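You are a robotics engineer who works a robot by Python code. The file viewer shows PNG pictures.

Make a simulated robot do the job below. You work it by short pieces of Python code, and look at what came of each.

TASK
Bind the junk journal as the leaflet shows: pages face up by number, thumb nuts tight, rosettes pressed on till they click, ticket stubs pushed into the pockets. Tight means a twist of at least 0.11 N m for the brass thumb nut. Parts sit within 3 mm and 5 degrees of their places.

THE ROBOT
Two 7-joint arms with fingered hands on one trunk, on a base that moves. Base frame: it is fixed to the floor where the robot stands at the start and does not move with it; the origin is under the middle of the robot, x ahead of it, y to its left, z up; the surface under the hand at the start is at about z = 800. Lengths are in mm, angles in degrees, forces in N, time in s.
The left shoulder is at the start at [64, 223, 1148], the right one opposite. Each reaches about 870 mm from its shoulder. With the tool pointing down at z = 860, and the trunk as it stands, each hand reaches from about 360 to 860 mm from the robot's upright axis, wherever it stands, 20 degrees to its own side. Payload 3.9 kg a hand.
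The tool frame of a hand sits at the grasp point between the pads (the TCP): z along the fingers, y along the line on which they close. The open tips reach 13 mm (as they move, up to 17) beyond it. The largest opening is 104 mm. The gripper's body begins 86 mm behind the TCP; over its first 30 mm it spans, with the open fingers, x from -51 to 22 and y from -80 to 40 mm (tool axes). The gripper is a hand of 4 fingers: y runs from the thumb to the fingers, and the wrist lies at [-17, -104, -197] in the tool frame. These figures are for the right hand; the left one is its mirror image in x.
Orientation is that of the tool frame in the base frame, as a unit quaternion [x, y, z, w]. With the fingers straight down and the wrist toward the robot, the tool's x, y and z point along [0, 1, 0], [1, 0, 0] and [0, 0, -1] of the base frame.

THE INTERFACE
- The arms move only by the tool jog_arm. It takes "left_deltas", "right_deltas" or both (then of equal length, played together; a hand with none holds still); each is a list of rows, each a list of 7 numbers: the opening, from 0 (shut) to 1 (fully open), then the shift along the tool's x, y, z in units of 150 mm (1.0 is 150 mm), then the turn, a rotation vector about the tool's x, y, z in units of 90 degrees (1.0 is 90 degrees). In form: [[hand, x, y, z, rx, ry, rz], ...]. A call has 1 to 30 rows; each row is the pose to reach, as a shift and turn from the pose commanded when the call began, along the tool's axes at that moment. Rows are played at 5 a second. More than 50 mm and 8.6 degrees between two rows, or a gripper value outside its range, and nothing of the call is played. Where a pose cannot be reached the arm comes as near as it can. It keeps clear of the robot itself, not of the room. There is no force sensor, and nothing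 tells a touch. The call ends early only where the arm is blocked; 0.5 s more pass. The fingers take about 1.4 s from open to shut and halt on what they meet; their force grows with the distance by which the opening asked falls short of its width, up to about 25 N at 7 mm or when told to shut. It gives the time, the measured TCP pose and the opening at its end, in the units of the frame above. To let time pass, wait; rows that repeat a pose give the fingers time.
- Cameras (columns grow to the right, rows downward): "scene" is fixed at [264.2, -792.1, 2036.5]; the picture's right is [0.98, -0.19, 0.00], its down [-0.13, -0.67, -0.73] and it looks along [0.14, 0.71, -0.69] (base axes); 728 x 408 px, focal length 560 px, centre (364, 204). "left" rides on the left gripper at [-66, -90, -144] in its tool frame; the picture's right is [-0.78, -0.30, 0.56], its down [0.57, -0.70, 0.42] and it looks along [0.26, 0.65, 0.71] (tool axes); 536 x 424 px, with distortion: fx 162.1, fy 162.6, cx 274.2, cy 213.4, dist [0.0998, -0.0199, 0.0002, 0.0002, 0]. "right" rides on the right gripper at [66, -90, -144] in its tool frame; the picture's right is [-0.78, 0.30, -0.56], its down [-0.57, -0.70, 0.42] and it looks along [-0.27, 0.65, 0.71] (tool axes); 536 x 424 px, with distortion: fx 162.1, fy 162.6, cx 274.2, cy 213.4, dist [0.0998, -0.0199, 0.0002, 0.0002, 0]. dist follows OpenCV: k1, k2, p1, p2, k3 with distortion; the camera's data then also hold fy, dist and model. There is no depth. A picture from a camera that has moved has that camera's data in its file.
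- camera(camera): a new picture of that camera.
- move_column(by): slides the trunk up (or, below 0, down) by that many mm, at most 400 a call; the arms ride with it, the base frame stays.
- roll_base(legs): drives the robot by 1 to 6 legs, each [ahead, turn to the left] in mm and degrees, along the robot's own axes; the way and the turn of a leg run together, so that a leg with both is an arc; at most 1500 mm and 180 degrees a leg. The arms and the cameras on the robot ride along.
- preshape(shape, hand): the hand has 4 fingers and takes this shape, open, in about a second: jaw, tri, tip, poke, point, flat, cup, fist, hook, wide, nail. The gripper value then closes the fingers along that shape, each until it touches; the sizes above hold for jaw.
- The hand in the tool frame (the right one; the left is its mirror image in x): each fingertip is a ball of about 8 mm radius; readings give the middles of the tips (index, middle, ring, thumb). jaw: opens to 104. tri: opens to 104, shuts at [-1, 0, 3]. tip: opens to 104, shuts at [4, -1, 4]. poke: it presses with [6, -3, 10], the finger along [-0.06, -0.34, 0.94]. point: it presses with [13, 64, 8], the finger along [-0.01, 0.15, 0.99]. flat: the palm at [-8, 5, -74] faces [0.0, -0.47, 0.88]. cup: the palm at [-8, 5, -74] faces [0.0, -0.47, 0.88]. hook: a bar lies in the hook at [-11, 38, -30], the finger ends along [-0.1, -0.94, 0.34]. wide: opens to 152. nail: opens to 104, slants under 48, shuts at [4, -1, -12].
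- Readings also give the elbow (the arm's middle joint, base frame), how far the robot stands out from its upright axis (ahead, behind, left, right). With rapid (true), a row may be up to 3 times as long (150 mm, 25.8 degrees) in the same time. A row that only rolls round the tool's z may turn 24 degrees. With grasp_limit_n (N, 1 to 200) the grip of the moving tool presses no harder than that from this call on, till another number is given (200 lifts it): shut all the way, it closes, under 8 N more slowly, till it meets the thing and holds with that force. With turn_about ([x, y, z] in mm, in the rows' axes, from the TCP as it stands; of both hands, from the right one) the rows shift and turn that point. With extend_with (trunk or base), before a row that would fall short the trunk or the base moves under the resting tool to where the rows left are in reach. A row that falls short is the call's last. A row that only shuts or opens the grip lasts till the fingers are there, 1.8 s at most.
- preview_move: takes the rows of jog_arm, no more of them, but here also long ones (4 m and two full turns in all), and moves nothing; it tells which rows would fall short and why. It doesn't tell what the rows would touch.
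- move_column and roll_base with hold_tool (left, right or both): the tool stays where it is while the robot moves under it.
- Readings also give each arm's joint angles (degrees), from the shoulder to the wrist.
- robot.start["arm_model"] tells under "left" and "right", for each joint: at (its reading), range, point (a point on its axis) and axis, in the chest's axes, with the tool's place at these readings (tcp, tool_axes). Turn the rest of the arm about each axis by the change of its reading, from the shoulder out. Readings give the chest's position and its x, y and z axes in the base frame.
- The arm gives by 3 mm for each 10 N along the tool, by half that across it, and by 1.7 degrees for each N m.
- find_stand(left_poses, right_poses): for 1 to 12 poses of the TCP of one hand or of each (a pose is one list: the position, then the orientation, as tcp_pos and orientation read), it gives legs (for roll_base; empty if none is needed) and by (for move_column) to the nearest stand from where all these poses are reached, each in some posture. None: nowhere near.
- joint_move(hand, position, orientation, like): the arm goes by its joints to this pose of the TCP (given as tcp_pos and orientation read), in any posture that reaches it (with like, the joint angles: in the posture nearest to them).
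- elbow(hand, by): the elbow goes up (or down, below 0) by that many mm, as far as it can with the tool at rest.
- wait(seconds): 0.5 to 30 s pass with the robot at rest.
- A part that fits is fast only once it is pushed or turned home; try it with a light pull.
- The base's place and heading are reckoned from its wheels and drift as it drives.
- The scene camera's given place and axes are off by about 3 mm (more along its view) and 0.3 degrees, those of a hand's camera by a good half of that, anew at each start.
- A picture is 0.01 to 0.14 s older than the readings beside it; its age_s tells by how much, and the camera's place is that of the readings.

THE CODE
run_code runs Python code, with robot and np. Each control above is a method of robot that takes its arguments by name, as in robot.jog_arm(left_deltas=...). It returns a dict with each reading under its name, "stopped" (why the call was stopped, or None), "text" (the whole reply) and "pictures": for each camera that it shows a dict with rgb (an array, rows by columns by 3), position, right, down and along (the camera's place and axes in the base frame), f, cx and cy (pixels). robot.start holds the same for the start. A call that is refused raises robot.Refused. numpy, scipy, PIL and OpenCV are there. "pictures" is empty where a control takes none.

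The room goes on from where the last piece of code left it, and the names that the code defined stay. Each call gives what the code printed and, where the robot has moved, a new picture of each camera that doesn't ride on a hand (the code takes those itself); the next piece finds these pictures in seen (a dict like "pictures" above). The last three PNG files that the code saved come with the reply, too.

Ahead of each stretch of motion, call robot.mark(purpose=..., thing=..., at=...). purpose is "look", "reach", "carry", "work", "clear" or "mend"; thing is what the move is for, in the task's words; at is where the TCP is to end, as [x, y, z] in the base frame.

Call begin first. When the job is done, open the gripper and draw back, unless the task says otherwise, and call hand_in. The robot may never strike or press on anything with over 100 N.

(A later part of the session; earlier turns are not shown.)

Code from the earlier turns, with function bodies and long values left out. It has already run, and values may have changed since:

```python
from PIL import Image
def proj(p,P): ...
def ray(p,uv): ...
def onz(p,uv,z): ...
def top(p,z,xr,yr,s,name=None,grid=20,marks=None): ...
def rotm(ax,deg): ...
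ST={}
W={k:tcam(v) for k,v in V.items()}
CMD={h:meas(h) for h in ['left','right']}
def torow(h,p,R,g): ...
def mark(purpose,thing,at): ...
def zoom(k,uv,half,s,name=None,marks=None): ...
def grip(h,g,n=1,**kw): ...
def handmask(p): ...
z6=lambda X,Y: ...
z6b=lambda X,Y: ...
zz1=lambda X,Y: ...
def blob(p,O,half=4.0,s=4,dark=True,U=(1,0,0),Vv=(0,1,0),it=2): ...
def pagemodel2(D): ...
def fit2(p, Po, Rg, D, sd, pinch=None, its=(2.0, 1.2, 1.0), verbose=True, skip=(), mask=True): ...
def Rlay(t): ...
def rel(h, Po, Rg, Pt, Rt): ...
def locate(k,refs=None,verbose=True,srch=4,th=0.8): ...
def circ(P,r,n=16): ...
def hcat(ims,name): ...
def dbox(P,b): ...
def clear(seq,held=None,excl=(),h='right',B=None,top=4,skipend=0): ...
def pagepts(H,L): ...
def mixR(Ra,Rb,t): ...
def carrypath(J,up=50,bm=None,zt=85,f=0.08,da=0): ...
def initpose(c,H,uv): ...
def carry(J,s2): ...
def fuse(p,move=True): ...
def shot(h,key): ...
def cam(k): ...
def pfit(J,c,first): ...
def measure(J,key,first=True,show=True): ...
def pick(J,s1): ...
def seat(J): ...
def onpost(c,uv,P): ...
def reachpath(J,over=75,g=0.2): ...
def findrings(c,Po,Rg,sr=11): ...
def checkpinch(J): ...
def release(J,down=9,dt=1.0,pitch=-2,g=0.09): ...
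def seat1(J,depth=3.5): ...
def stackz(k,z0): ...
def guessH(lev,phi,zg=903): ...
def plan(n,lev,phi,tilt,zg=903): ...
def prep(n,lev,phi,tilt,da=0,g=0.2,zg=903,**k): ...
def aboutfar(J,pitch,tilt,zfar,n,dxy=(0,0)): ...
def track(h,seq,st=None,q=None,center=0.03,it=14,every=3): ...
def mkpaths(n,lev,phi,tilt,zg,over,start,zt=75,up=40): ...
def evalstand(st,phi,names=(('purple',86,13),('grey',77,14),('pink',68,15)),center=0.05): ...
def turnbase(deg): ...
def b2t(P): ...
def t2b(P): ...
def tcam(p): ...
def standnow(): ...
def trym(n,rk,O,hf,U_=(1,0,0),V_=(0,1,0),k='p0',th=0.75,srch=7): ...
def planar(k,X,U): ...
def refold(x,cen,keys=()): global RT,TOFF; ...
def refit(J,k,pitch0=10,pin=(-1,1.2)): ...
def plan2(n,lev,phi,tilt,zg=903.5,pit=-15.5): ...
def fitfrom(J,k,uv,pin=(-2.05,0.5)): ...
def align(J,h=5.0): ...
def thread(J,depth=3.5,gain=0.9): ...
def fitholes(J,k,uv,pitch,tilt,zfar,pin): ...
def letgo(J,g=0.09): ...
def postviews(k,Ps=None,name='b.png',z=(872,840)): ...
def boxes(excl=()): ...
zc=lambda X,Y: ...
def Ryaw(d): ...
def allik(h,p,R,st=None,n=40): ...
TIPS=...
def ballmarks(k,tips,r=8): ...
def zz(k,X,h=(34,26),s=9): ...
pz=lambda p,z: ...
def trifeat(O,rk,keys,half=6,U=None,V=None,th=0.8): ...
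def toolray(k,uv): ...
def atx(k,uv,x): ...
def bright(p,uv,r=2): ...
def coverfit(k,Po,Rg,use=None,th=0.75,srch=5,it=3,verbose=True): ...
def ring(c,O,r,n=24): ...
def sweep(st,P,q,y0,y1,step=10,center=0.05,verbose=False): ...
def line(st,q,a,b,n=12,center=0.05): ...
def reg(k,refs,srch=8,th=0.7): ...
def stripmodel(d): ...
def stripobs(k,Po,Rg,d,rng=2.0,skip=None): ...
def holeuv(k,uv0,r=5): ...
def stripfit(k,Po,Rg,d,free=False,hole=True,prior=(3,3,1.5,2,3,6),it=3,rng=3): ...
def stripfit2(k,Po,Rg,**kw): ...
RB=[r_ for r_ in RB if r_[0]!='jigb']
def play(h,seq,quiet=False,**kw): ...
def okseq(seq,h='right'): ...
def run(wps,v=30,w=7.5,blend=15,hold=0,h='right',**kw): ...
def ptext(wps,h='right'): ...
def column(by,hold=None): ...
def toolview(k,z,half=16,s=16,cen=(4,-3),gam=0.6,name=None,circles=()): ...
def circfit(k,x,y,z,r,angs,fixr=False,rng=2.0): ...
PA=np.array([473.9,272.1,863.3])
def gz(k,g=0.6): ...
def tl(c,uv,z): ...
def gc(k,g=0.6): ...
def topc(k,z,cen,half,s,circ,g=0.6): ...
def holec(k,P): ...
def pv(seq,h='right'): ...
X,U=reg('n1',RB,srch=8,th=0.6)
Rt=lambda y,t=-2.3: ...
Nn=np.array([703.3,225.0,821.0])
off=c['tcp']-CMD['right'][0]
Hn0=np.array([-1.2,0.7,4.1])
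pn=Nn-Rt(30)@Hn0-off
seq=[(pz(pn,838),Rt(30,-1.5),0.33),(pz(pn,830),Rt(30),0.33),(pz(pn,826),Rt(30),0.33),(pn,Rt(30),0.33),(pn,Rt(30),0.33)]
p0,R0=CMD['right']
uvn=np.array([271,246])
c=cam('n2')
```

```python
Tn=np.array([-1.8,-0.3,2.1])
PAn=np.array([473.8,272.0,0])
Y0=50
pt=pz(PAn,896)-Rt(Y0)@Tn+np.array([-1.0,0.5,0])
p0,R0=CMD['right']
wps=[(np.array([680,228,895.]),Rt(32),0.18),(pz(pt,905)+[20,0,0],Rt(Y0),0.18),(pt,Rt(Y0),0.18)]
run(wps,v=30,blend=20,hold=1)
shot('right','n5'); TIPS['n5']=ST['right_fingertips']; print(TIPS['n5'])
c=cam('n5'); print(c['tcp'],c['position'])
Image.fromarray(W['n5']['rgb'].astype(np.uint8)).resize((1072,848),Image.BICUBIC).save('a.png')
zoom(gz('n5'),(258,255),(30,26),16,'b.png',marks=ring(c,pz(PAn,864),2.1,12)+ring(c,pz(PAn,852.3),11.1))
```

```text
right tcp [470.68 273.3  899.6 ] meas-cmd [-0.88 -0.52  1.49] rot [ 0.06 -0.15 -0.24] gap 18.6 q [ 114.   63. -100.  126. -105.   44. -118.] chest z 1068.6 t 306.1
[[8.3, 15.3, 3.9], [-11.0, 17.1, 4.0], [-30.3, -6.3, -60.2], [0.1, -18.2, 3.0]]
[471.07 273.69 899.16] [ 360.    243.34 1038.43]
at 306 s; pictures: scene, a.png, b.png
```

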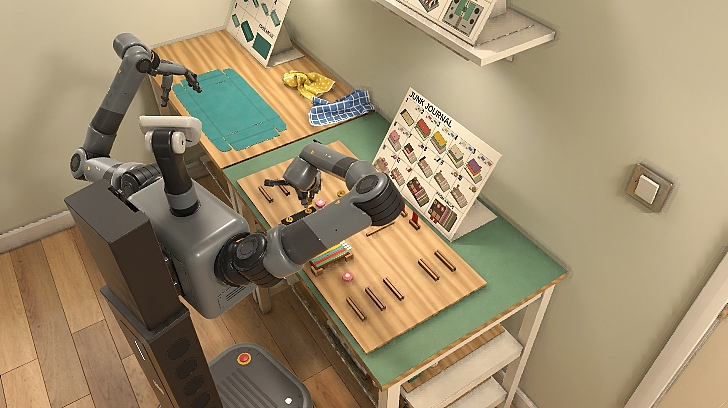

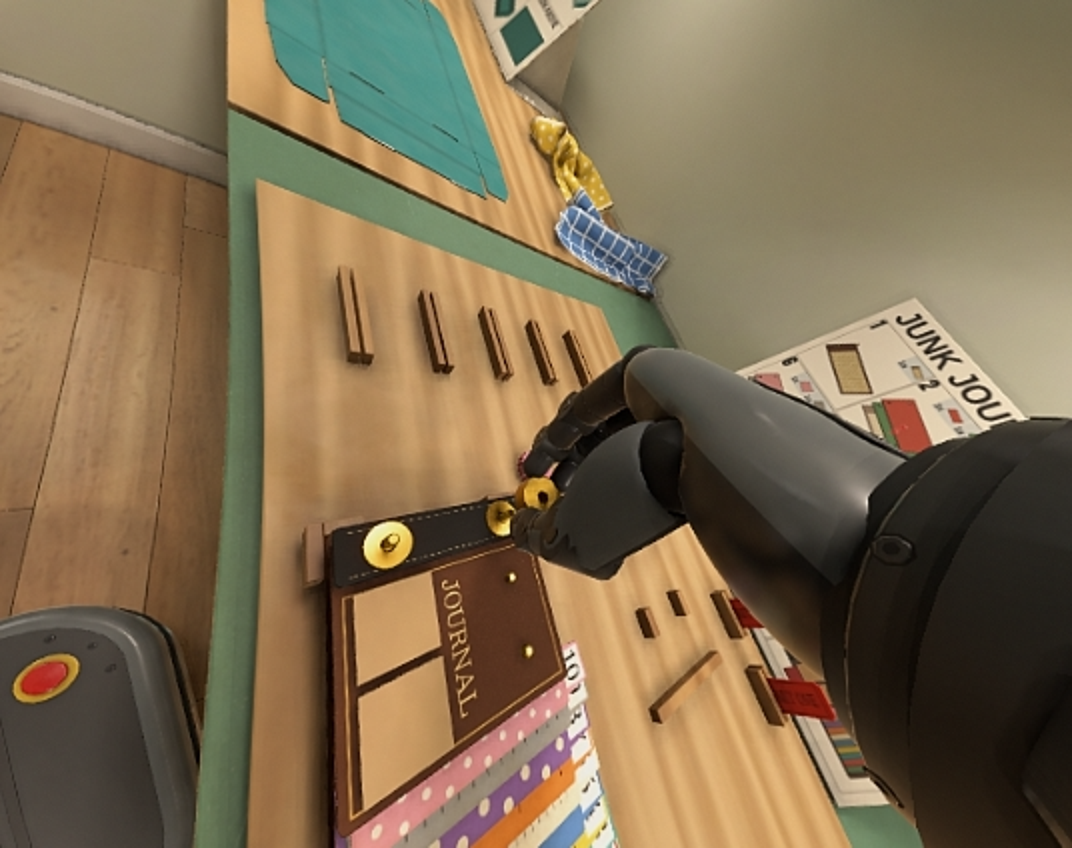

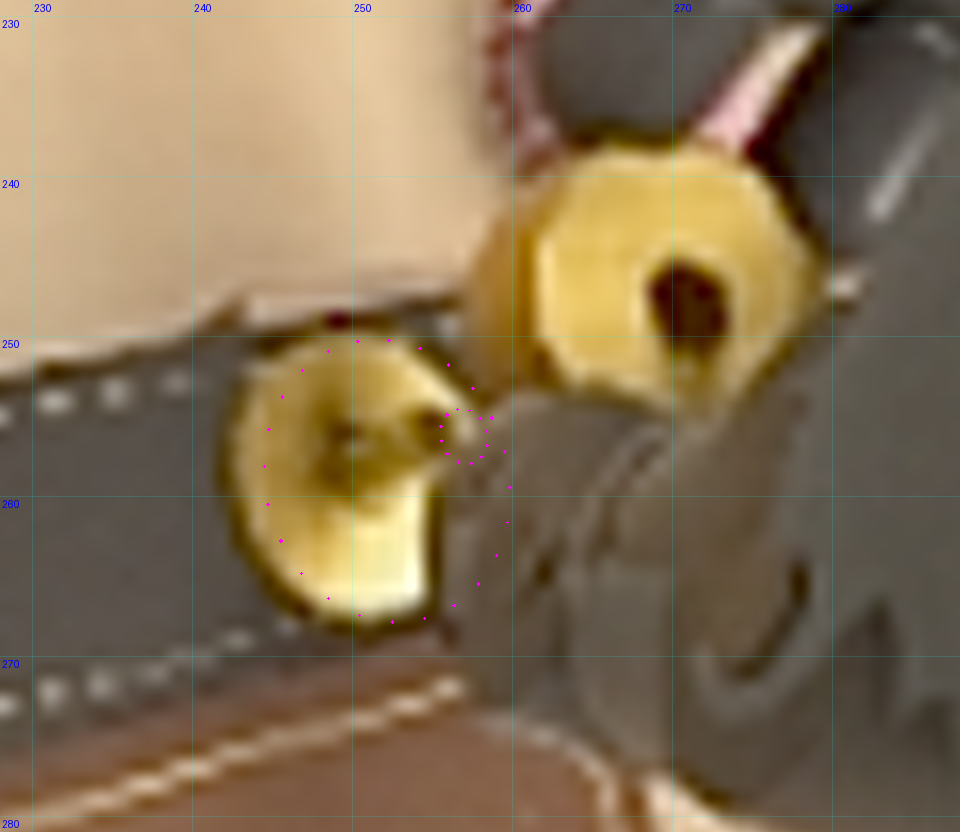

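```python
c=cam('n5')
hcat([topc('n5',852.3,(473.8,272),16,16,[(473.8,272,11.1),(473.8,272,3)],0.8),topc('n5',852.3,(408,272),16,16,[(408,272,11.1),(408,272,3)],0.8)],'a.png')
hcat([topc('n5',864,(473.8,272),10,24,[(473.8,272,2.1)],0.8),topc('n5',864,(408,272),10,24,[(408,272,2.1)],0.8)],'b.png')
top(gc('n5',0.8),847,(375,510),(170,300),7,'c.png',10,marks=[(471.7,238.3),(471.8,200.3),(385.7,180),(495.7,180)])
```

```text
at 306 s; pictures: a.png, b.png, c.png
```

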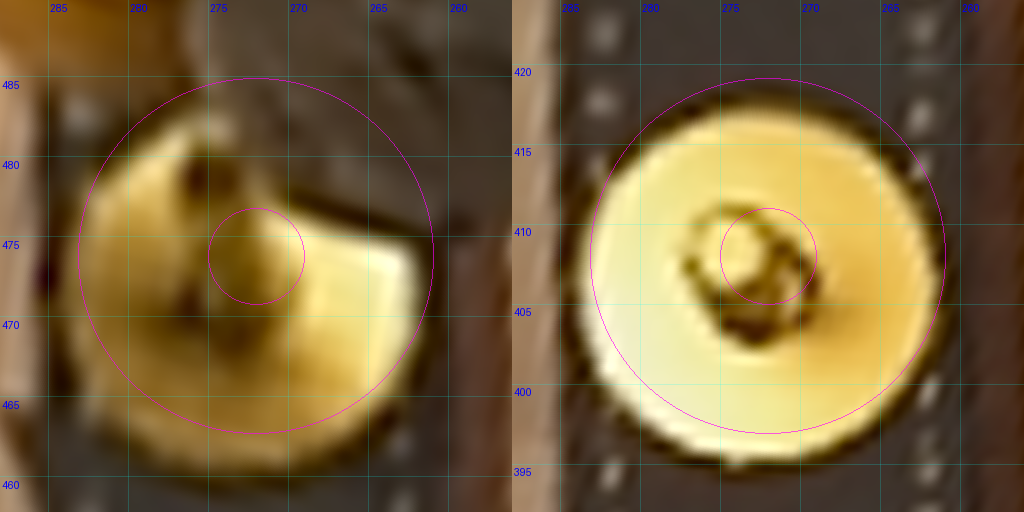

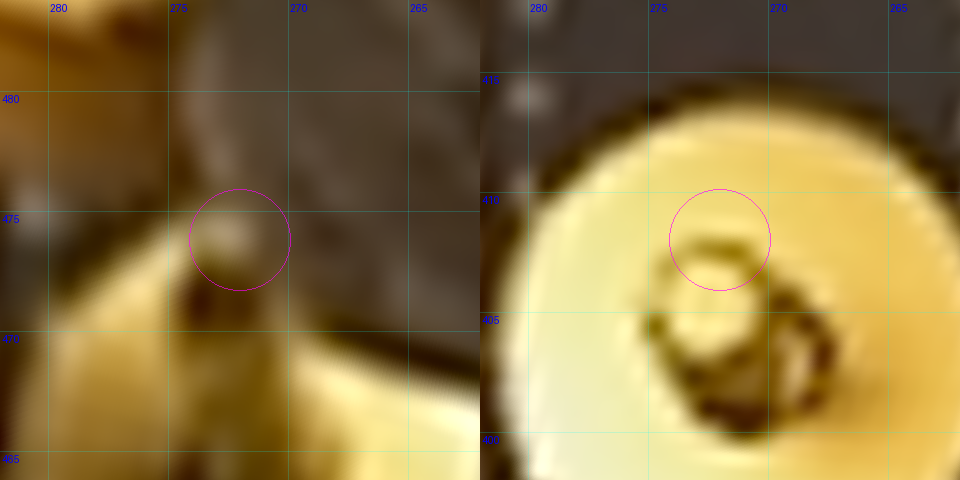

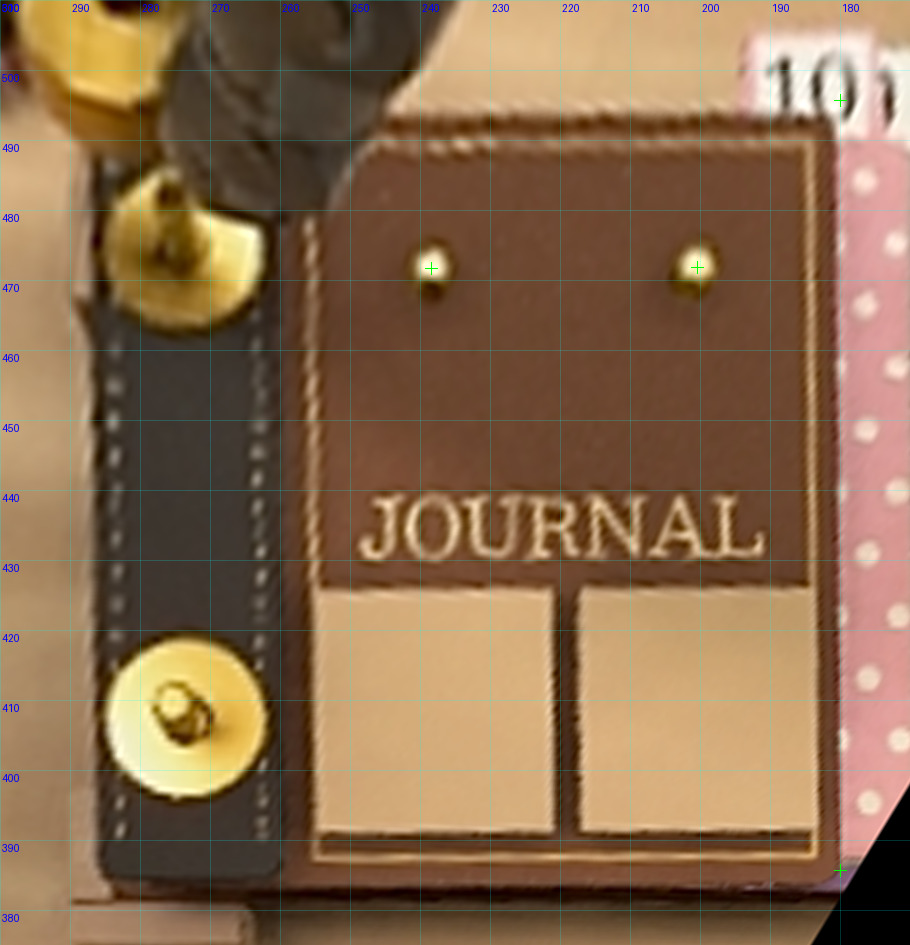

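```python
p0,R0=CMD['right']
pt=p0+[-0.9,0.45,0]
seq=[(pz(pt,z),R0,0.18) for z in (892,884,879.5,877.5,876,874.5,873.5,873.5)]
assert okseq(seq); play('right',seq)
shot('right','n6'); TIPS['n6']=ST['right_fingertips']; print(TIPS['n6'])
c=cam('n6'); print(c['tcp'])
hcat([zoom(gz(k),(266,249),(22,22),12) for k in ('n5','n6')],'a.png')
topc('n6',864,(405.5,272.4),14,20,[(405.5,272.4,2.1)],0.8).save('b.png')
```

```text
right tcp [470.75 275.33 875.2 ] meas-cmd [0.09 1.06 1.7 ] rot [ 0.12 -0.06 -0.24] gap 18.4 q [ 111.   60. -101.  126. -111.   44. -114.] chest z 1068.6 t 307.9
[[8.0, 14.8, 2.3], [-11.0, 17.1, 4.0], [-29.9, -6.9, -54.3], [0.1, -19.6, 3.0]]
[470.   274.91 874.05]
at 308 s; pictures: scene, a.png, b.png
```

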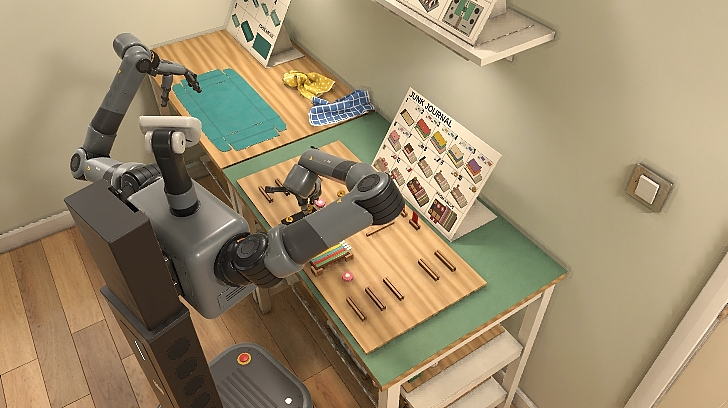

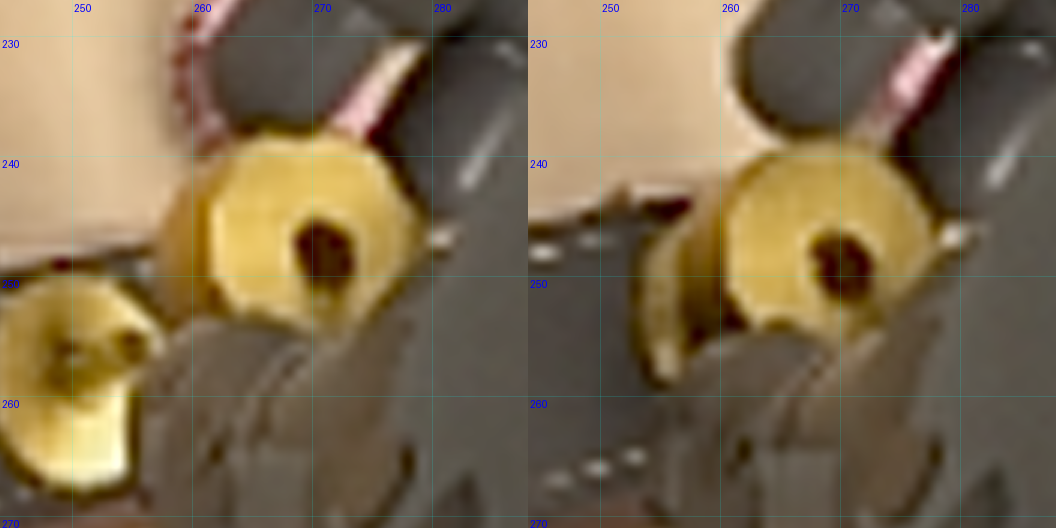

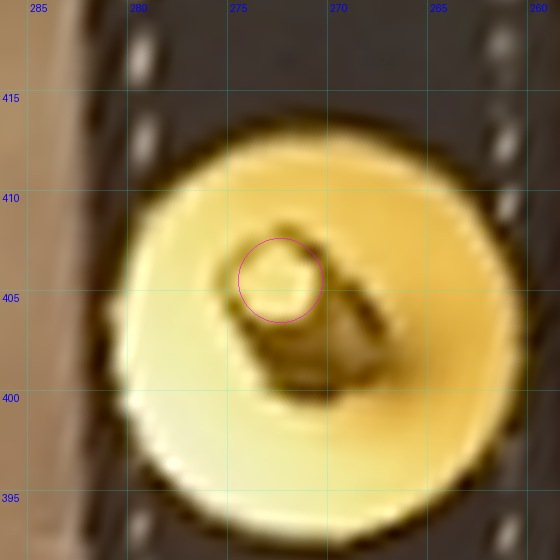

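```python
def nutz(k,P,guess=None,uv=None):
    c=cam(k); h=holec(k,c['tcp']+c['R']@Tn if guess is None else guess) if uv is None else np.array(uv,float)
    d=ray(c,h); t=((np.asarray(P)[:2]-c['position'][:2])@d[:2])/(d[:2]@d[:2]); X=c['position']+t*d
    print(k,'hole',h,'on axis at',X,'miss',(X[:2]-np.asarray(P)[:2]).round(2),'tool',c['R'].T@(X-c['tcp'])); return X
nutz('n6',[471.5,273.0]); c=cam('n6'); print(tl(c,holec('n6',c['tcp']+c['R']@Tn),2.1), tl(cam('n5'),holec('n5',cam('n5')['tcp']+cam('n5')['R']@Tn),2.1))
topc('n6',852.3,(471.9,273),18,20,[(471.9,273,11.1)],0.8).save('b.png')
```

```text
n6 hole [270.54 249.64] on axis at [471.72 272.1  869.75] miss [ 0.22 -0.9 ] tool [-3.12 -1.21  4.25]
[-2.13 -2.49  2.1 ] [-2.28 -0.86  2.1 ]
at 308 s; pictures: b.png
```

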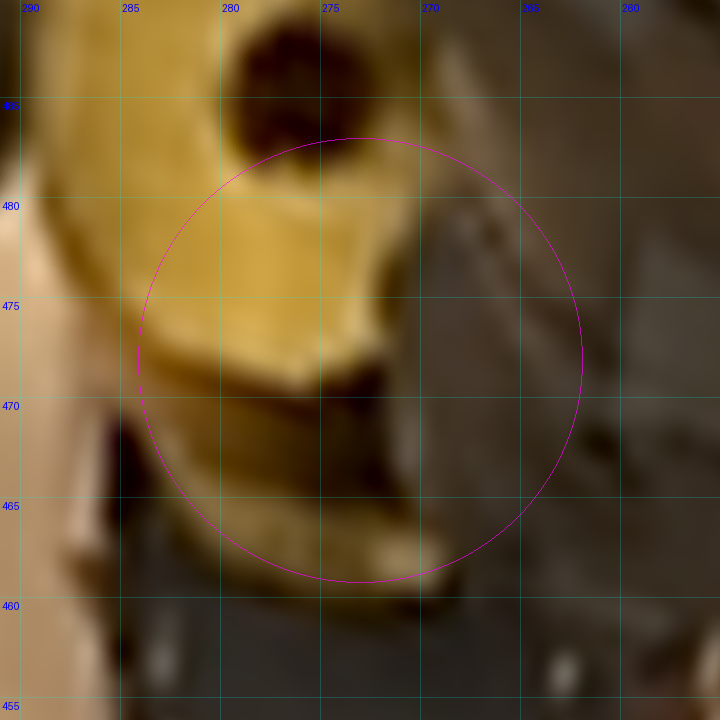

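```python
p0,R0=CMD['right']
pt=p0+[0.9,0.6,0]
play('right',[(pz(pt,z),R0,0.18) for z in (873,872,871,871)])
shot('right','n7'); TIPS['n7']=ST['right_fingertips']; print(TIPS['n7'])
c=cam('n7'); print(c['tcp']); nutz('n7',[471.5,273.0])
hcat([zoom(gz(k),(266,249),(17,18),10) for k in ('n5','n6','n7')],'a.png')
hcat([topc(k,864,(405.5,272.4),14,16,[(405.5,272.4,2.1)],0.8) for k in ('n6','n7')],'b.png')
```

```text
right tcp [471.01 274.9  873.7 ] meas-cmd [-0.55  0.03  2.7 ] rot [ 0.06 -0.15 -0.24] gap 16.9 q [ 111.   60. -101.  125. -111.   44. -114.] chest z 1068.6 t 309.2
[[7.6, 13.3, 3.9], [-11.0, 17.1, 4.0], [-31.0, -6.8, -58.4], [0.1, -19.6, 3.0]]
[471.12 275.23 873.53]
n7 hole [271.02 249.37] on axis at [471.71 272.15 871.62] miss [ 0.21 -0.85] tool [-2.44 -2.05  1.82]
at 309 s; pictures: scene, a.png, b.png
```

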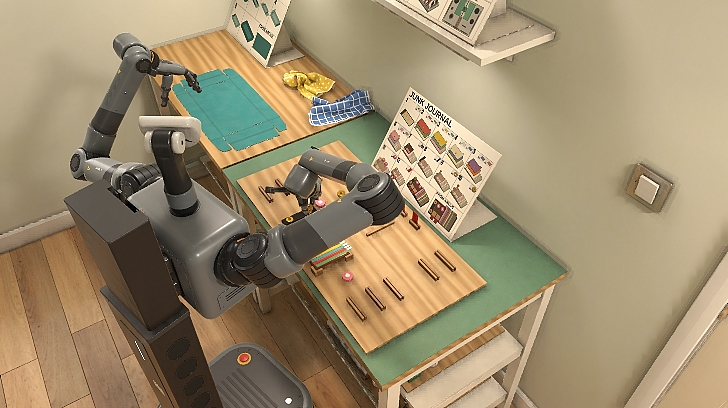

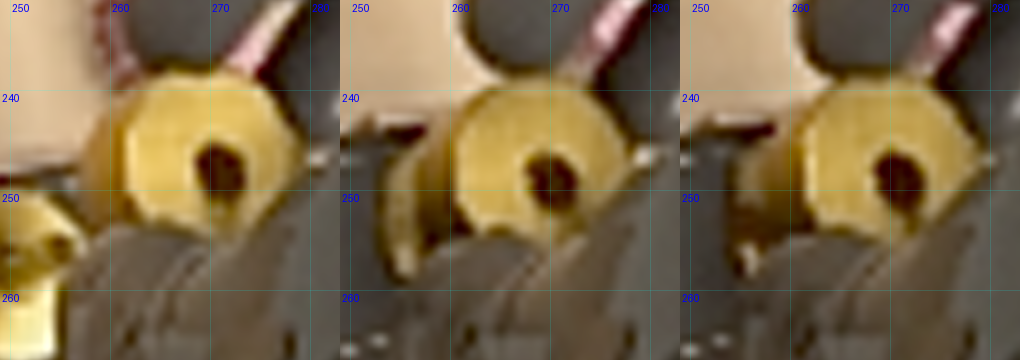

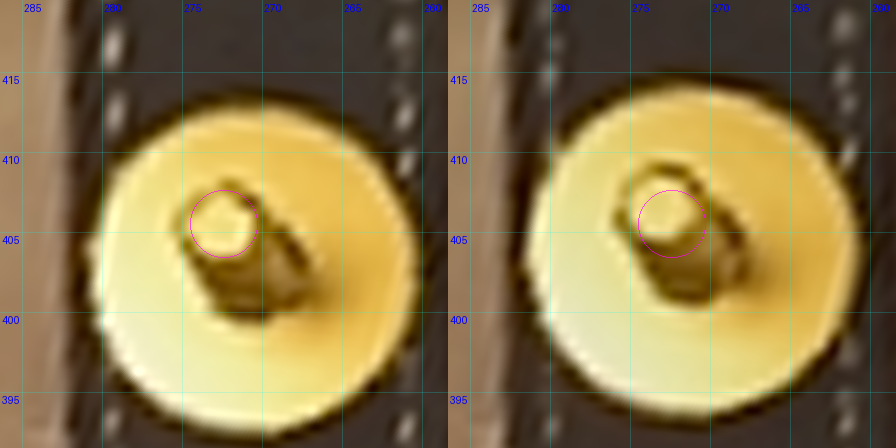

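```python
Tn=np.array([-2.2,-1.2,2.1])
ec=complex(-0.11,0.98)
def axis_cmd(P0,y):
    e=ec*np.exp(1j*np.radians(y)); return np.array([P0[0]+e.real,P0[1]+e.imag,0])
def spose(P0,y,z,T=None):
    R=Rt(y); p=axis_cmd(P0,y)-R@(Tn if T is None else T); return pz(p,z),R
def stroke(P0,y0,y1,z0,z1,g,step=7.5,T=None):
    n=int(np.ceil(abs(y1-y0)/step))+1; wt=np.ones(n); wt[0]=0.6; wt[-1]=0.4; s=np.cumsum(wt)/wt.sum()
    return [spose(P0,y0+(y1-y0)*t,z0+(z1-z0)*t,T)+(g,) for t in s]
PA0=np.array([473.3,272.05])
print(spose(PA0,50,871)[0],CMD['right'][0])
seq=stroke(PA0,50,-88,871,871,0.18); assert okseq(seq)
mark('work','thumb nut',seq[-1][0])
play('right',seq)
shot('right','n8'); TIPS['n8']=ST['right_fingertips']; print(TIPS['n8'])
c=locate('n8',RB,th=0.7); print(c['tcp']); nutz('n8',[473.7,272.0])
hcat([zoom(gz(k),(266,249),(22,22),12) for k in ('n7','n8')],'a.png')
```

```text
[471.51 274.86 871.  ] [471.56 274.87 871.  ]
right tcp [476.46 272.12 872.1 ] meas-cmd [-0.05  0.97  1.1 ] rot [ 0.01 -0.32  0.19] gap 17.4 q [ 115.   21. -107.   81.  -62.  103.   -9.] chest z 1069.0 t 313.7
[[7.4, 15.4, 3.4], [-11.0, 17.1, 4.0], [-30.4, -6.9, -55.3], [-0.1, -20.9, 2.9]]
locate [ 0.5  -1.73 -0.81 -0.05 -0.01 -0.46] {'ros': (-0.08, -0.31), 'rail': (0.03, 0.5), 'railb': (0.06, 0.73), 'rail2': (-0.38, 0.01), 'tab': (-0.26, -1.14), 'rail0': (0.21, -0.01), 'blk': (0.02, 0.06), 'blk2': (0.14, -0.27)}
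[475.44 271.24 870.87]
n8 hole [270.9  248.69] on axis at [473.24 272.31 868.63] miss [-0.46  0.31] tool [-2.17 -1.22  2.18]
at 314 s; pictures: scene, a.png
```

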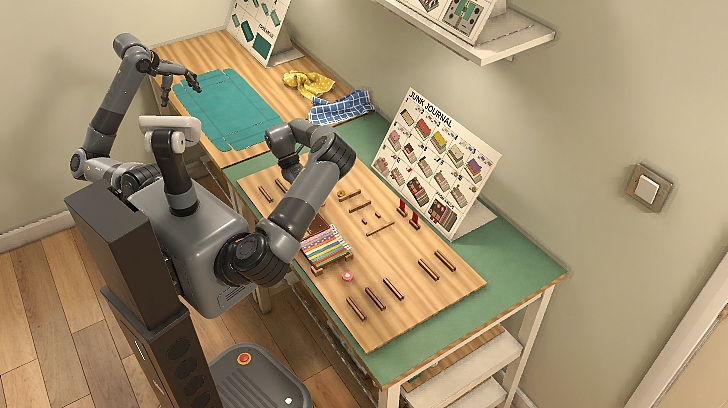

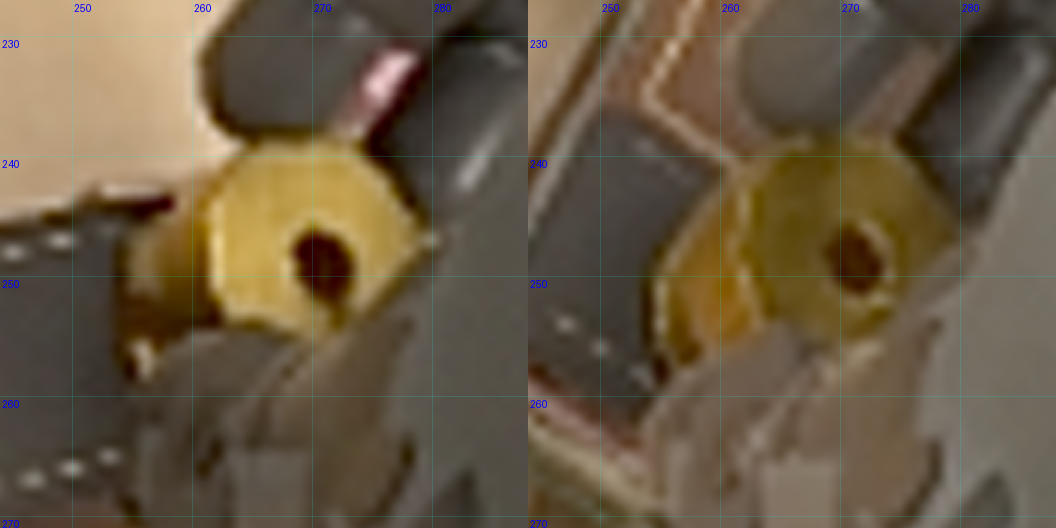

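```python
seq=stroke(PA0,-88,-245,870.8,869.2,0.18); assert okseq(seq)
mark('work','thumb nut',seq[-1][0])
play('right',seq)
shot('right','n9'); TIPS['n9']=ST['right_fingertips']; print(TIPS['n9'])
c=cam('n9'); print(c['tcp']); nutz('n9',[473.3,272.0])
hcat([zoom(gz(k),(266,249),(22,22),12) for k in ('n8','n9')],'a.png')
Image.fromarray(W['n9']['rgb'].astype(np.uint8)).resize((1072,848),Image.BICUBIC).save('b.png')
```

```text
right tcp [469.37 272.22 870.3 ] meas-cmd [-0.62  0.6   1.1 ] rot [ 0.17  0.35 -0.37] gap 17.4 q [ 109.   60. -118.  111.  -24.   34.  103.] chest z 1069.1 t 318.4
[[7.4, 15.4, 3.4], [-11.0, 17.1, 4.0], [-30.4, -6.9, -55.3], [-0.1, -20.9, 2.9]]
[469.11 272.11 869.85]
n9 hole [272.24 248.41] on axis at [472.04 272.24 869.48] miss [-1.26  0.24] tool [-2.72 -1.12  0.32]
at 318 s; pictures: scene, a.png, b.png
```

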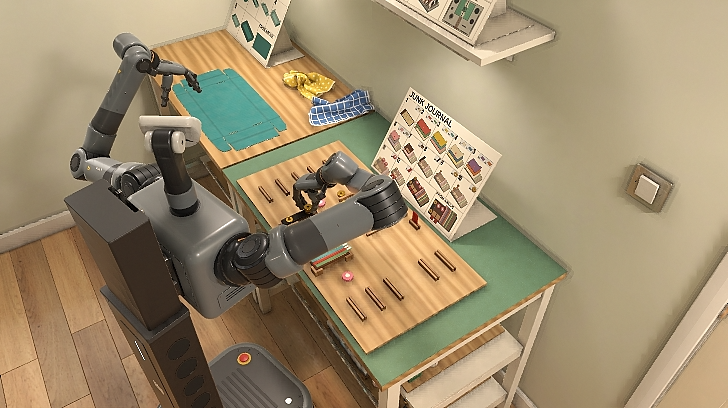

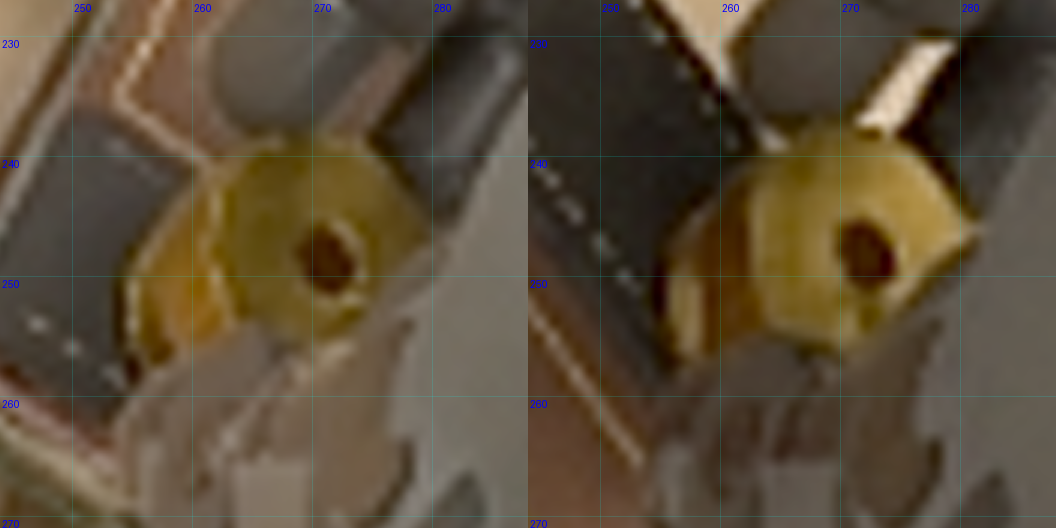

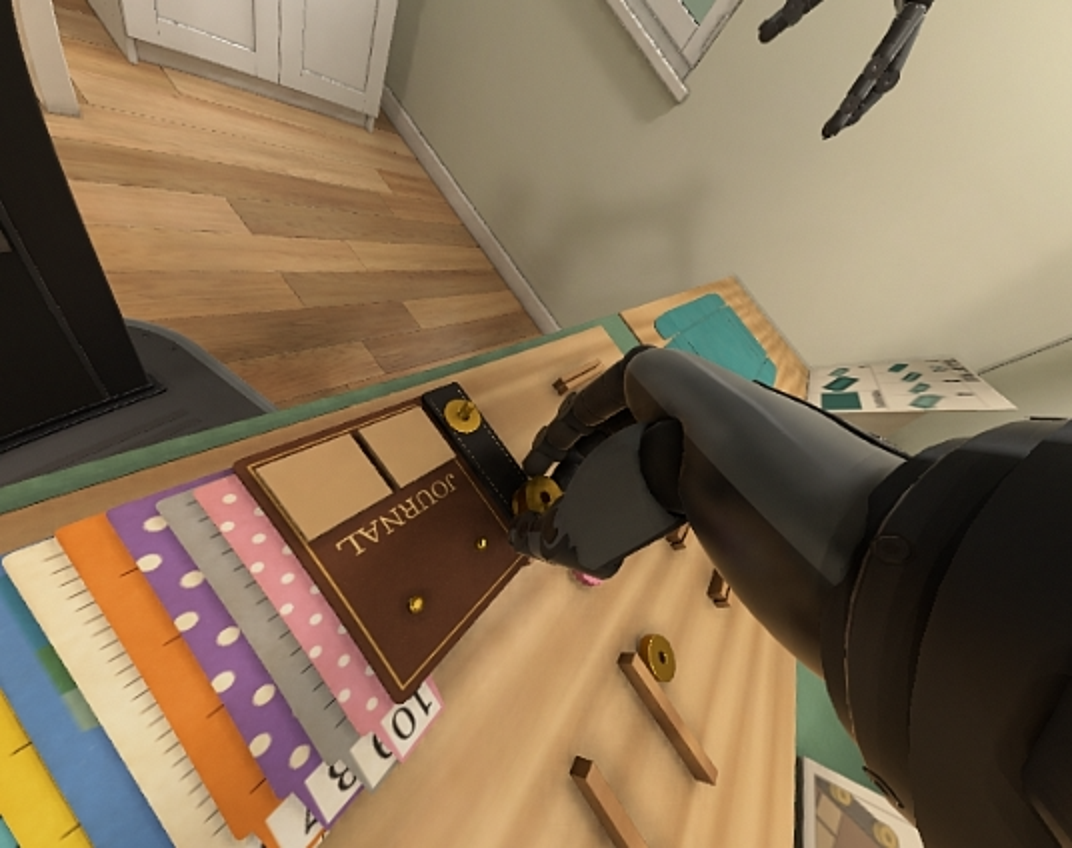

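```python
def nutview(k,P,z,s=14):
    c=cam(k); P=np.asarray(P,float)
    return zoom(gz(k),proj(c,pz(P,z-6)),(16,16),s,marks=ring(c,pz(P,852.3),11.1,36)+ring(c,pz(P,z),12.7,36)+ring(c,pz(P,z),3,10)+ring(c,pz(P,z-6.3),12.7,36))
hcat([nutview('n7',[471.7,272.15],871.6,11),nutview('n8',[473.25,272.3],868.6,11),nutview('n9',[472.04,272.24],869.5,11)],'a.png')
top(gc('n9',0.8),847,(375,510),(170,300),7,'b.png',10,marks=[(471.7,238.3),(471.8,200.3),(385.7,180),(495.7,180)])
hcat([topc('n9',864,(408,272),14,16,[(408,272,2.1)],0.8),topc('n9',852.3,(408,272),14,16,[(408,272,11.1)],0.8)],'c.png')
```

```text
at 318 s; pictures: a.png, b.png, c.png
```

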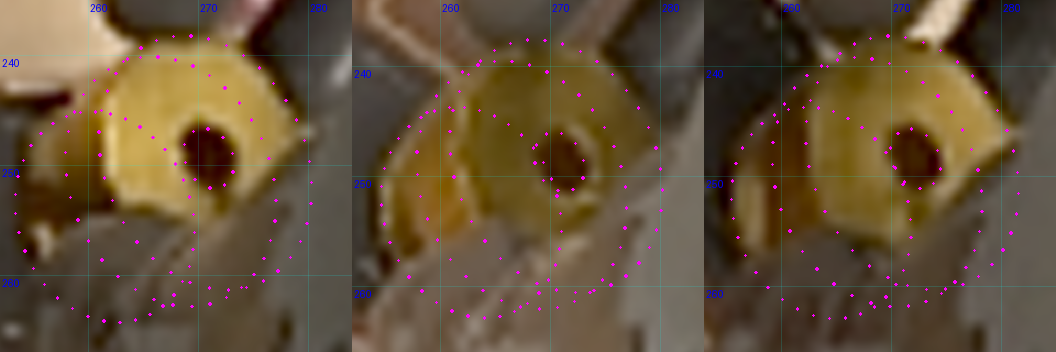

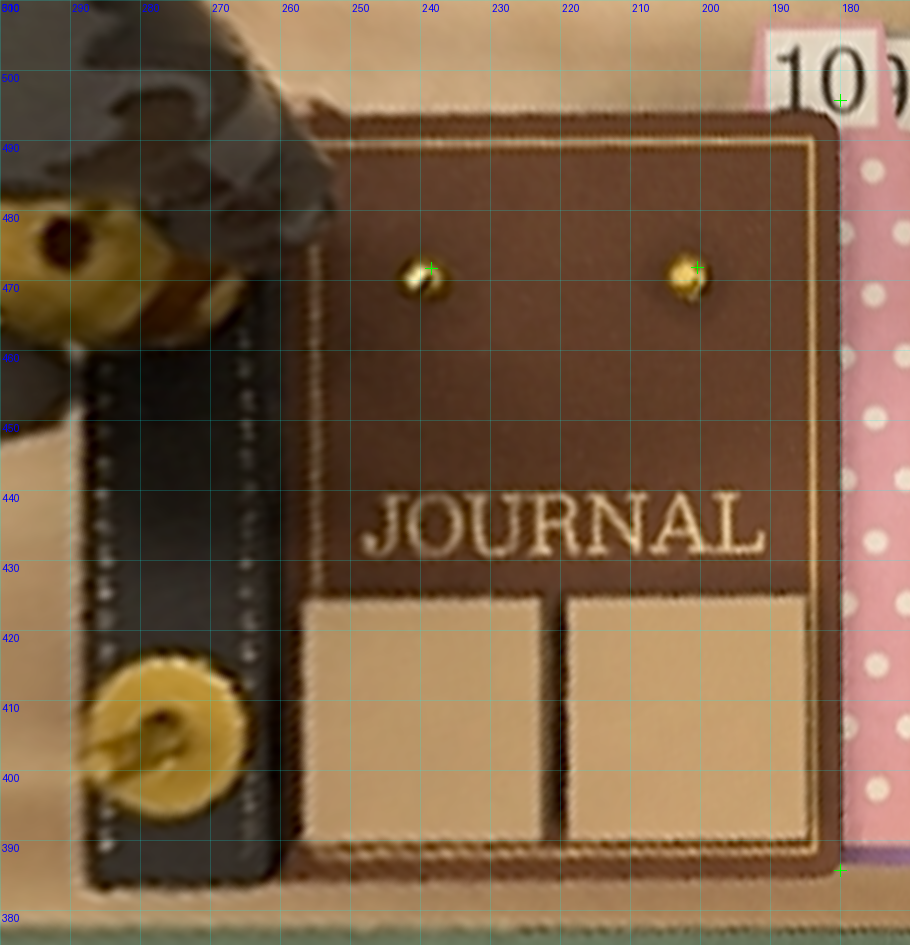

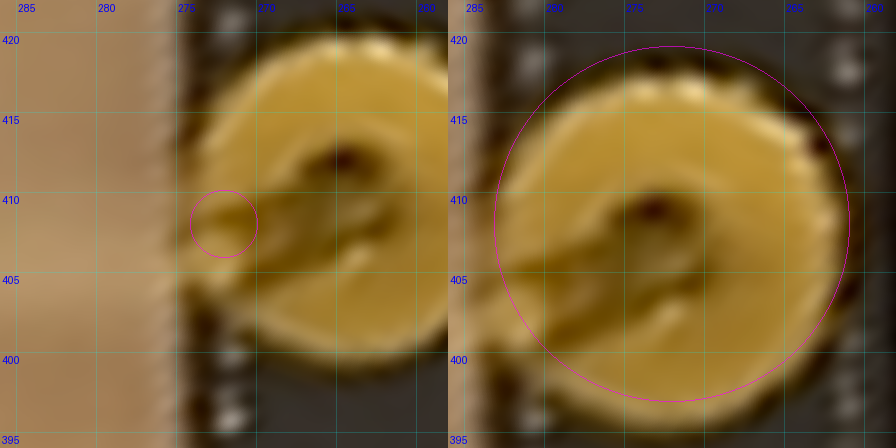

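```python
Tn=np.array([-1.9,-0.3,2.1])
def back(P0,y0,y1,z0,z1,go_=0.42,step=15):
    p,R=CMD['right']
    seq=[(p,R,go_)]+stroke(P0,y0,y1,z0,z1,go_,step)
    return seq
seq=back(PA0,-245,55,869.2,869.0); assert okseq(seq); print(len(seq))
mark('work','thumb nut',seq[-1][0])
play('right',seq,rapid=True)
shot('right','n10'); TIPS['n10']=ST['right_fingertips']; print(TIPS['n10'])
c=cam('n10'); print(c['tcp']); X=nutz('n10',[471.7,272.6])
hcat([zoom(gz('n10'),(266,249),(20,20),14),nutview('n10',X,X[2],17)],'a.png')
hcat([topc('n10',864,(405.5,272.4),14,16,[(405.5,272.4,2.1)],0.8),topc('n10',X[2],X[:2],16,16,[(X[0],X[1],12.7)],0.8)],'b.png')
```

```text
22
right tcp [471.98 275.69 870.3 ] meas-cmd [0.98 1.9  1.3 ] rot [0.17 0.06 0.3 ] gap 43.7 q [ 121.   58. -112.  124. -107.   32. -117.] chest z 1068.7 t 324.4
[[8.9, 29.3, 3.9], [-10.8, 29.4, 4.9], [-30.3, -7.8, -54.1], [0.5, -31.0, 2.8]]
[471.46 275.15 870.09]
Traceback (most recent call last):
  File "code219", line 10, in <module>
    c=cam('n10'); print(c['tcp']); X=nutz('n10',[471.7,272.6])
                                     ~~~~^^^^^^^^^^^^^^^^^^^^^
  File "code214", line 3, in nutz
    d=ray(c,h); t=((np.asarray(P)[:2]-c['position'][:2])@d[:2])/(d[:2]@d[:2]); X=c['position']+t*d
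  File "code3", line 22, in ray
    xd=(uv[0]-p['cx'])/p['f']; yd=(uv[1]-p['cy'])/p.get('fy',p['f']); x,y=xd,yd
        ~~^^^
TypeError: 'NoneType' object is not subscriptable
at 324 s; pictures: scene
```

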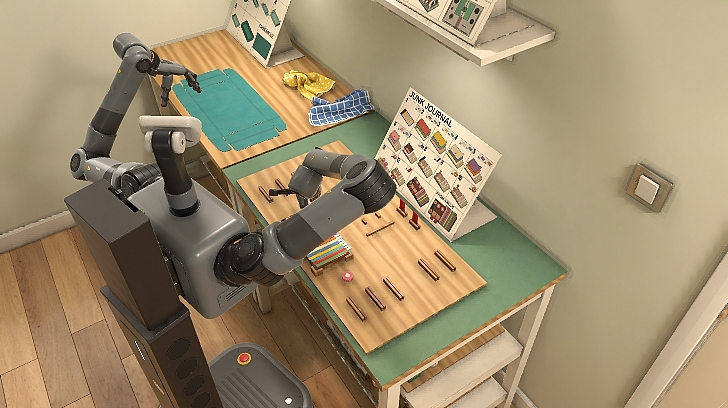

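```python
hcat([zoom(gz('n10'),(266,249),(20,20),14),nutview('n10',[471.7,272.6],869.3,17)],'a.png')
hcat([topc('n10',864,(405.5,272.4),14,16,[(405.5,272.4,2.1)],0.8),topc('n10',869.3,(471.7,272.6),16,16,[(471.7,272.6,12.7)],0.8)],'b.png')
Image.fromarray(W['n10']['rgb'].astype(np.uint8)).resize((1072,848),Image.BICUBIC).save('c.png')
```

```text
at 324 s; pictures: a.png, b.png, c.png
```

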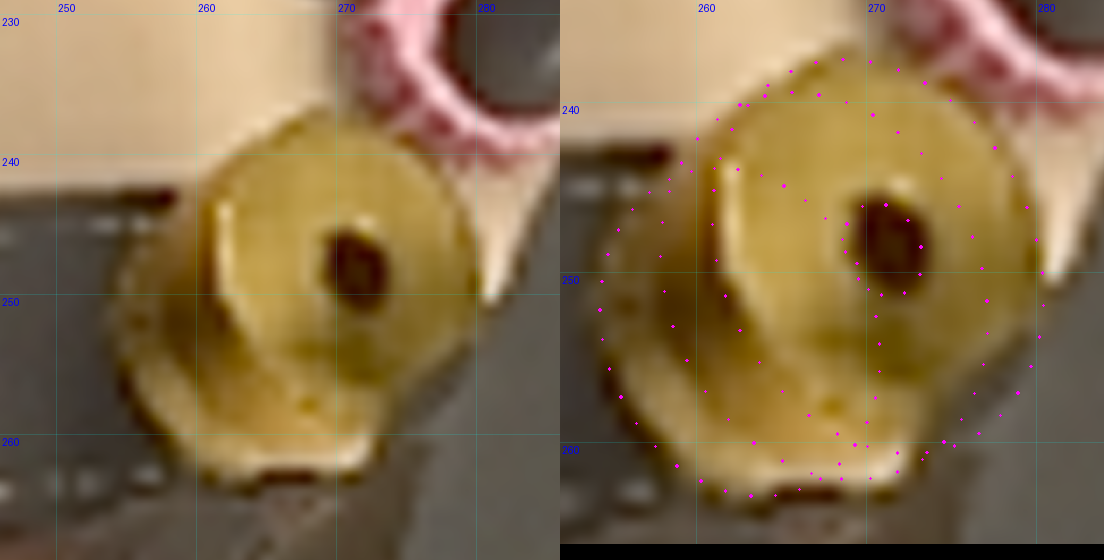

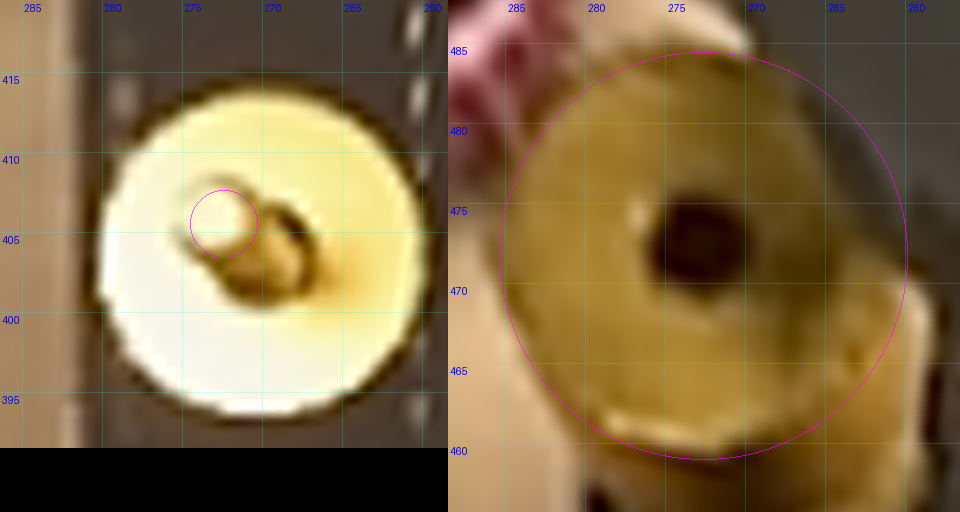

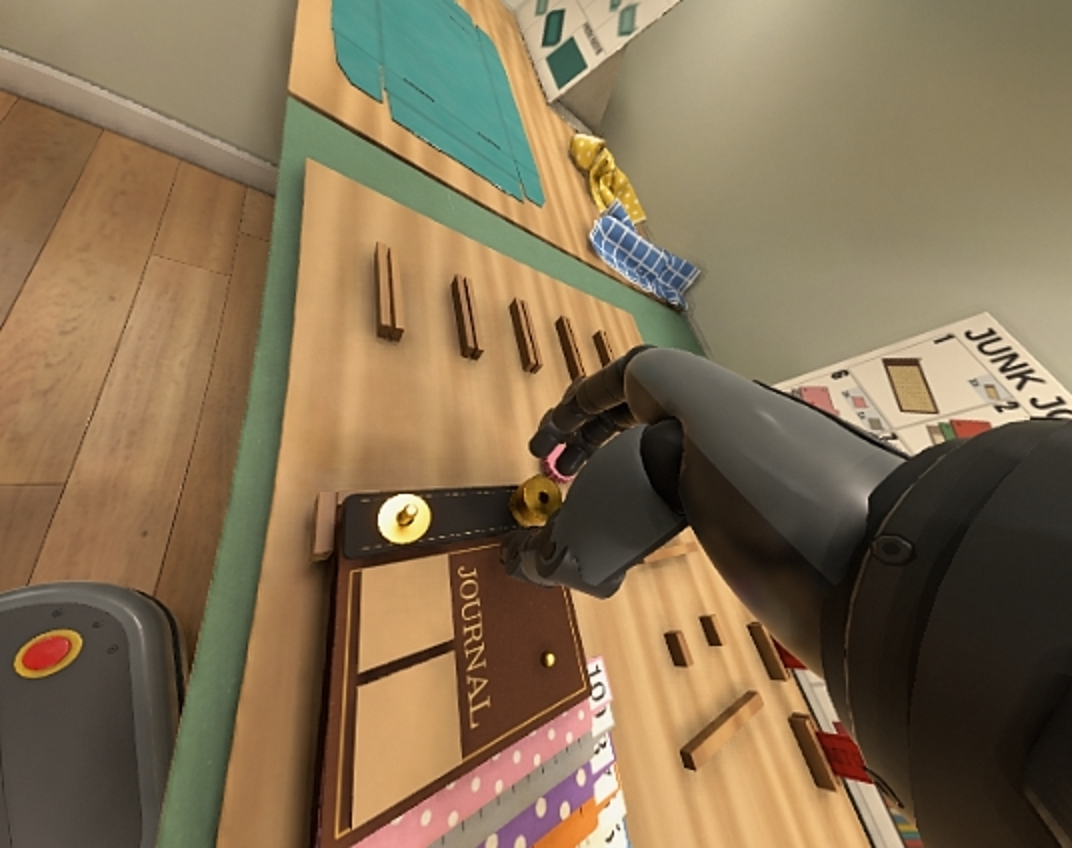

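```python
def cycle(P0,z0,z1,zb,key,g=0.18,y0=55,y1=-245,ret=True):
    p,R=CMD['right']
    seq=[(p,R,g)]+stroke(P0,y0,y1,z0,z1,g,8.3); assert okseq(seq)
    mark('work','thumb nut',seq[-1][0]); play('right',seq)
    shot('right',key+'e'); TIPS[key+'e']=ST['right_fingertips']; print(TIPS[key+'e'])
    if ret:
        seq=back(P0,y1,y0,z1,zb); assert okseq(seq); mark('work','thumb nut',seq[-1][0]); play('right',seq,rapid=True)
        shot('right',key); print(cam(key)['tcp'])
cycle(PA0,869.0,868.0,868.0,'n11')
hcat([zoom(gz(k),(266,249),(17,17),10) for k in ('n10','n11e','n11')],'a.png')
hcat([topc('n11',864,(405.5,272.4),14,16,[(405.5,272.4,2.1)],0.8),topc('n11',869.3,(471.7,272.6),16,16,[(471.7,272.6,12.7)],0.8)],'b.png')
```

```text
right hand would fall short: row 19, 20, 21, 22 (row 19: the arm would meet the robot's body; short by 0.0 mm and 40.0 degrees; another posture of the arm reaches the last pose; with extend_with the robot looks for a place from which the rows are in reach)
right fingertips at the last pose, as now bent (base frame): [[306.0, 442.0, 866.0], [320.0, 457.0, 866.0], [361.0, 444.0, 923.0], [356.0, 408.0, 866.0]]
Traceback (most recent call last):
  File "code221", line 9, in <module>
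    cycle(PA0,869.0,868.0,868.0,'n11')
    ~~~~~^^^^^^^^^^^^^^^^^^^^^^^^^^^^^
  File "code221", line 3, in cycle
    seq=[(p,R,g)]+stroke(P0,y0,y1,z0,z1,g,8.3); assert okseq(seq)
                                                       ~~~~~^^^^^
AssertionError
at 324 s; pictures: scene
```

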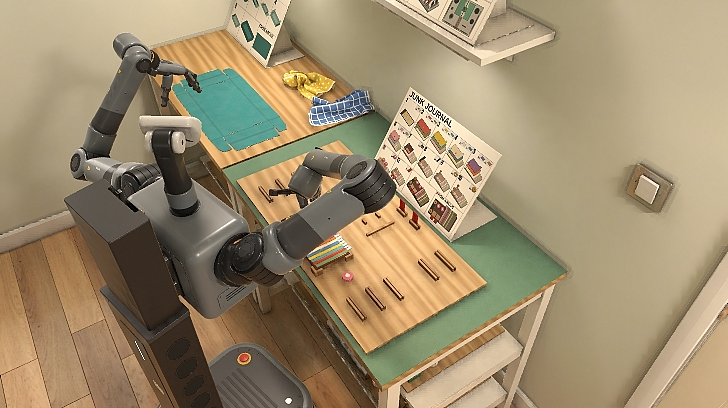

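```python
print(ST["right joints allow a turn about the tool's z of"],ST['right_elbow'],b2t(ST['right_elbow']))
def rows_unwrapped(seq,h='right'):
    rows=[torow(h,*s) for s in seq]; prev_=np.zeros(3)
    for r in rows:
        v=np.array(r[4:]); n=np.linalg.norm(v)
        if n>1e-6:
            alt=v*(n-4)/n
            if np.linalg.norm(alt-prev_)<np.linalg.norm(v-prev_): v=alt
        r[4:]=list(map(float,v)); prev_=v
    return rows
for y1 in (-100,-120,-140,-180,-245):
    seq=stroke(PA0,55,y1,869,868,0.18,11)
    print(y1,len(seq),pv(seq)[:200].split('\n')[0]); print('   unwrapped',robot.preview_move(right_deltas=rows_unwrapped(seq))['text'][:200].split('\n')[0])
print(track('right',stroke(PA0,55,-245,869,868,0.18,11),center=0.0,every=3)[:2])
```

```text
[350.0, -10.0] [445.0, 60.5, 1253.5] [ 434.04 -111.25 1253.5 ]
-100 16 every row is in reach
   unwrapped every row is in reach
-120 17 every row is in reach
   unwrapped every row is in reach
-140 19 right hand would fall short: row 18, 19 (row 18: the arm would meet the robot's body; short by 0.0 mm and 41.0 degrees; another posture of the arm reaches the last pose; with extend_with the robot loo
   unwrapped every row is in reach
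-180 23 right hand would fall short: row 18, 19, 20, 21, 22 (row 18: the arm would meet the robot's body; short by 0.0 mm and 44.0 degrees; another posture of the arm reaches the last pose; with extend_with t
   unwrapped every row is in reach
-245 29 right hand would fall short: row 18, 19, 20, 21, 22 (row 18: the arm would meet the robot's body; short by 0.0 mm and 43.0 degrees; another posture of the arm reaches the last pose; with extend_with t
   unwrapped every row is in reach
0 0.0 19 [ 121.   57. -111.  125. -111.   38. -106.] [ 435. -101. 1257.]
3 0.0 21 [ 122.   45. -105.  123. -109.   64.  -73.] [ 441.  -41. 1262.]
6 0.0 33 [ 122.   33. -103.  111.  -96.   82.  -51.] [ 442.   17. 1252.]
9 0.0 21 [ 119.   25. -104.   97.  -82.   94.  -32.] [ 445.   54. 1230.]
12 0.0 12 [ 115.   22. -105.   83.  -68.  103.  -13.] [ 452.   69. 1203.]
15 0.0 10 [ 109.   22. -107.   74.  -53.  105.    8.] [ 464.   61. 1179.]
18 0.0 16 [ 105.   27. -107.   74.  -40.   99.   32.] [ 478.   30. 1164.]
21 0.0 30 [ 102.   37. -107.   81.  -31.   85.   55.] [ 485.  -21. 1162.]
24 0.0 38 [ 101.   49. -109.   94.  -27.   64.   78.] [ 480.  -81. 1171.]
27 0.0 33 [ 105.   59. -114.  108.  -28.   39.  102.] [ 461. -128. 1191.]
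28 0.0 32 [ 106.   60. -115.  110.  -29.   36.  106.] [ 457. -132. 1196.]
(np.float64(9.960718093771334), np.float64(1.1899837578756774e-12))
at 324 s; pictures: scene
```

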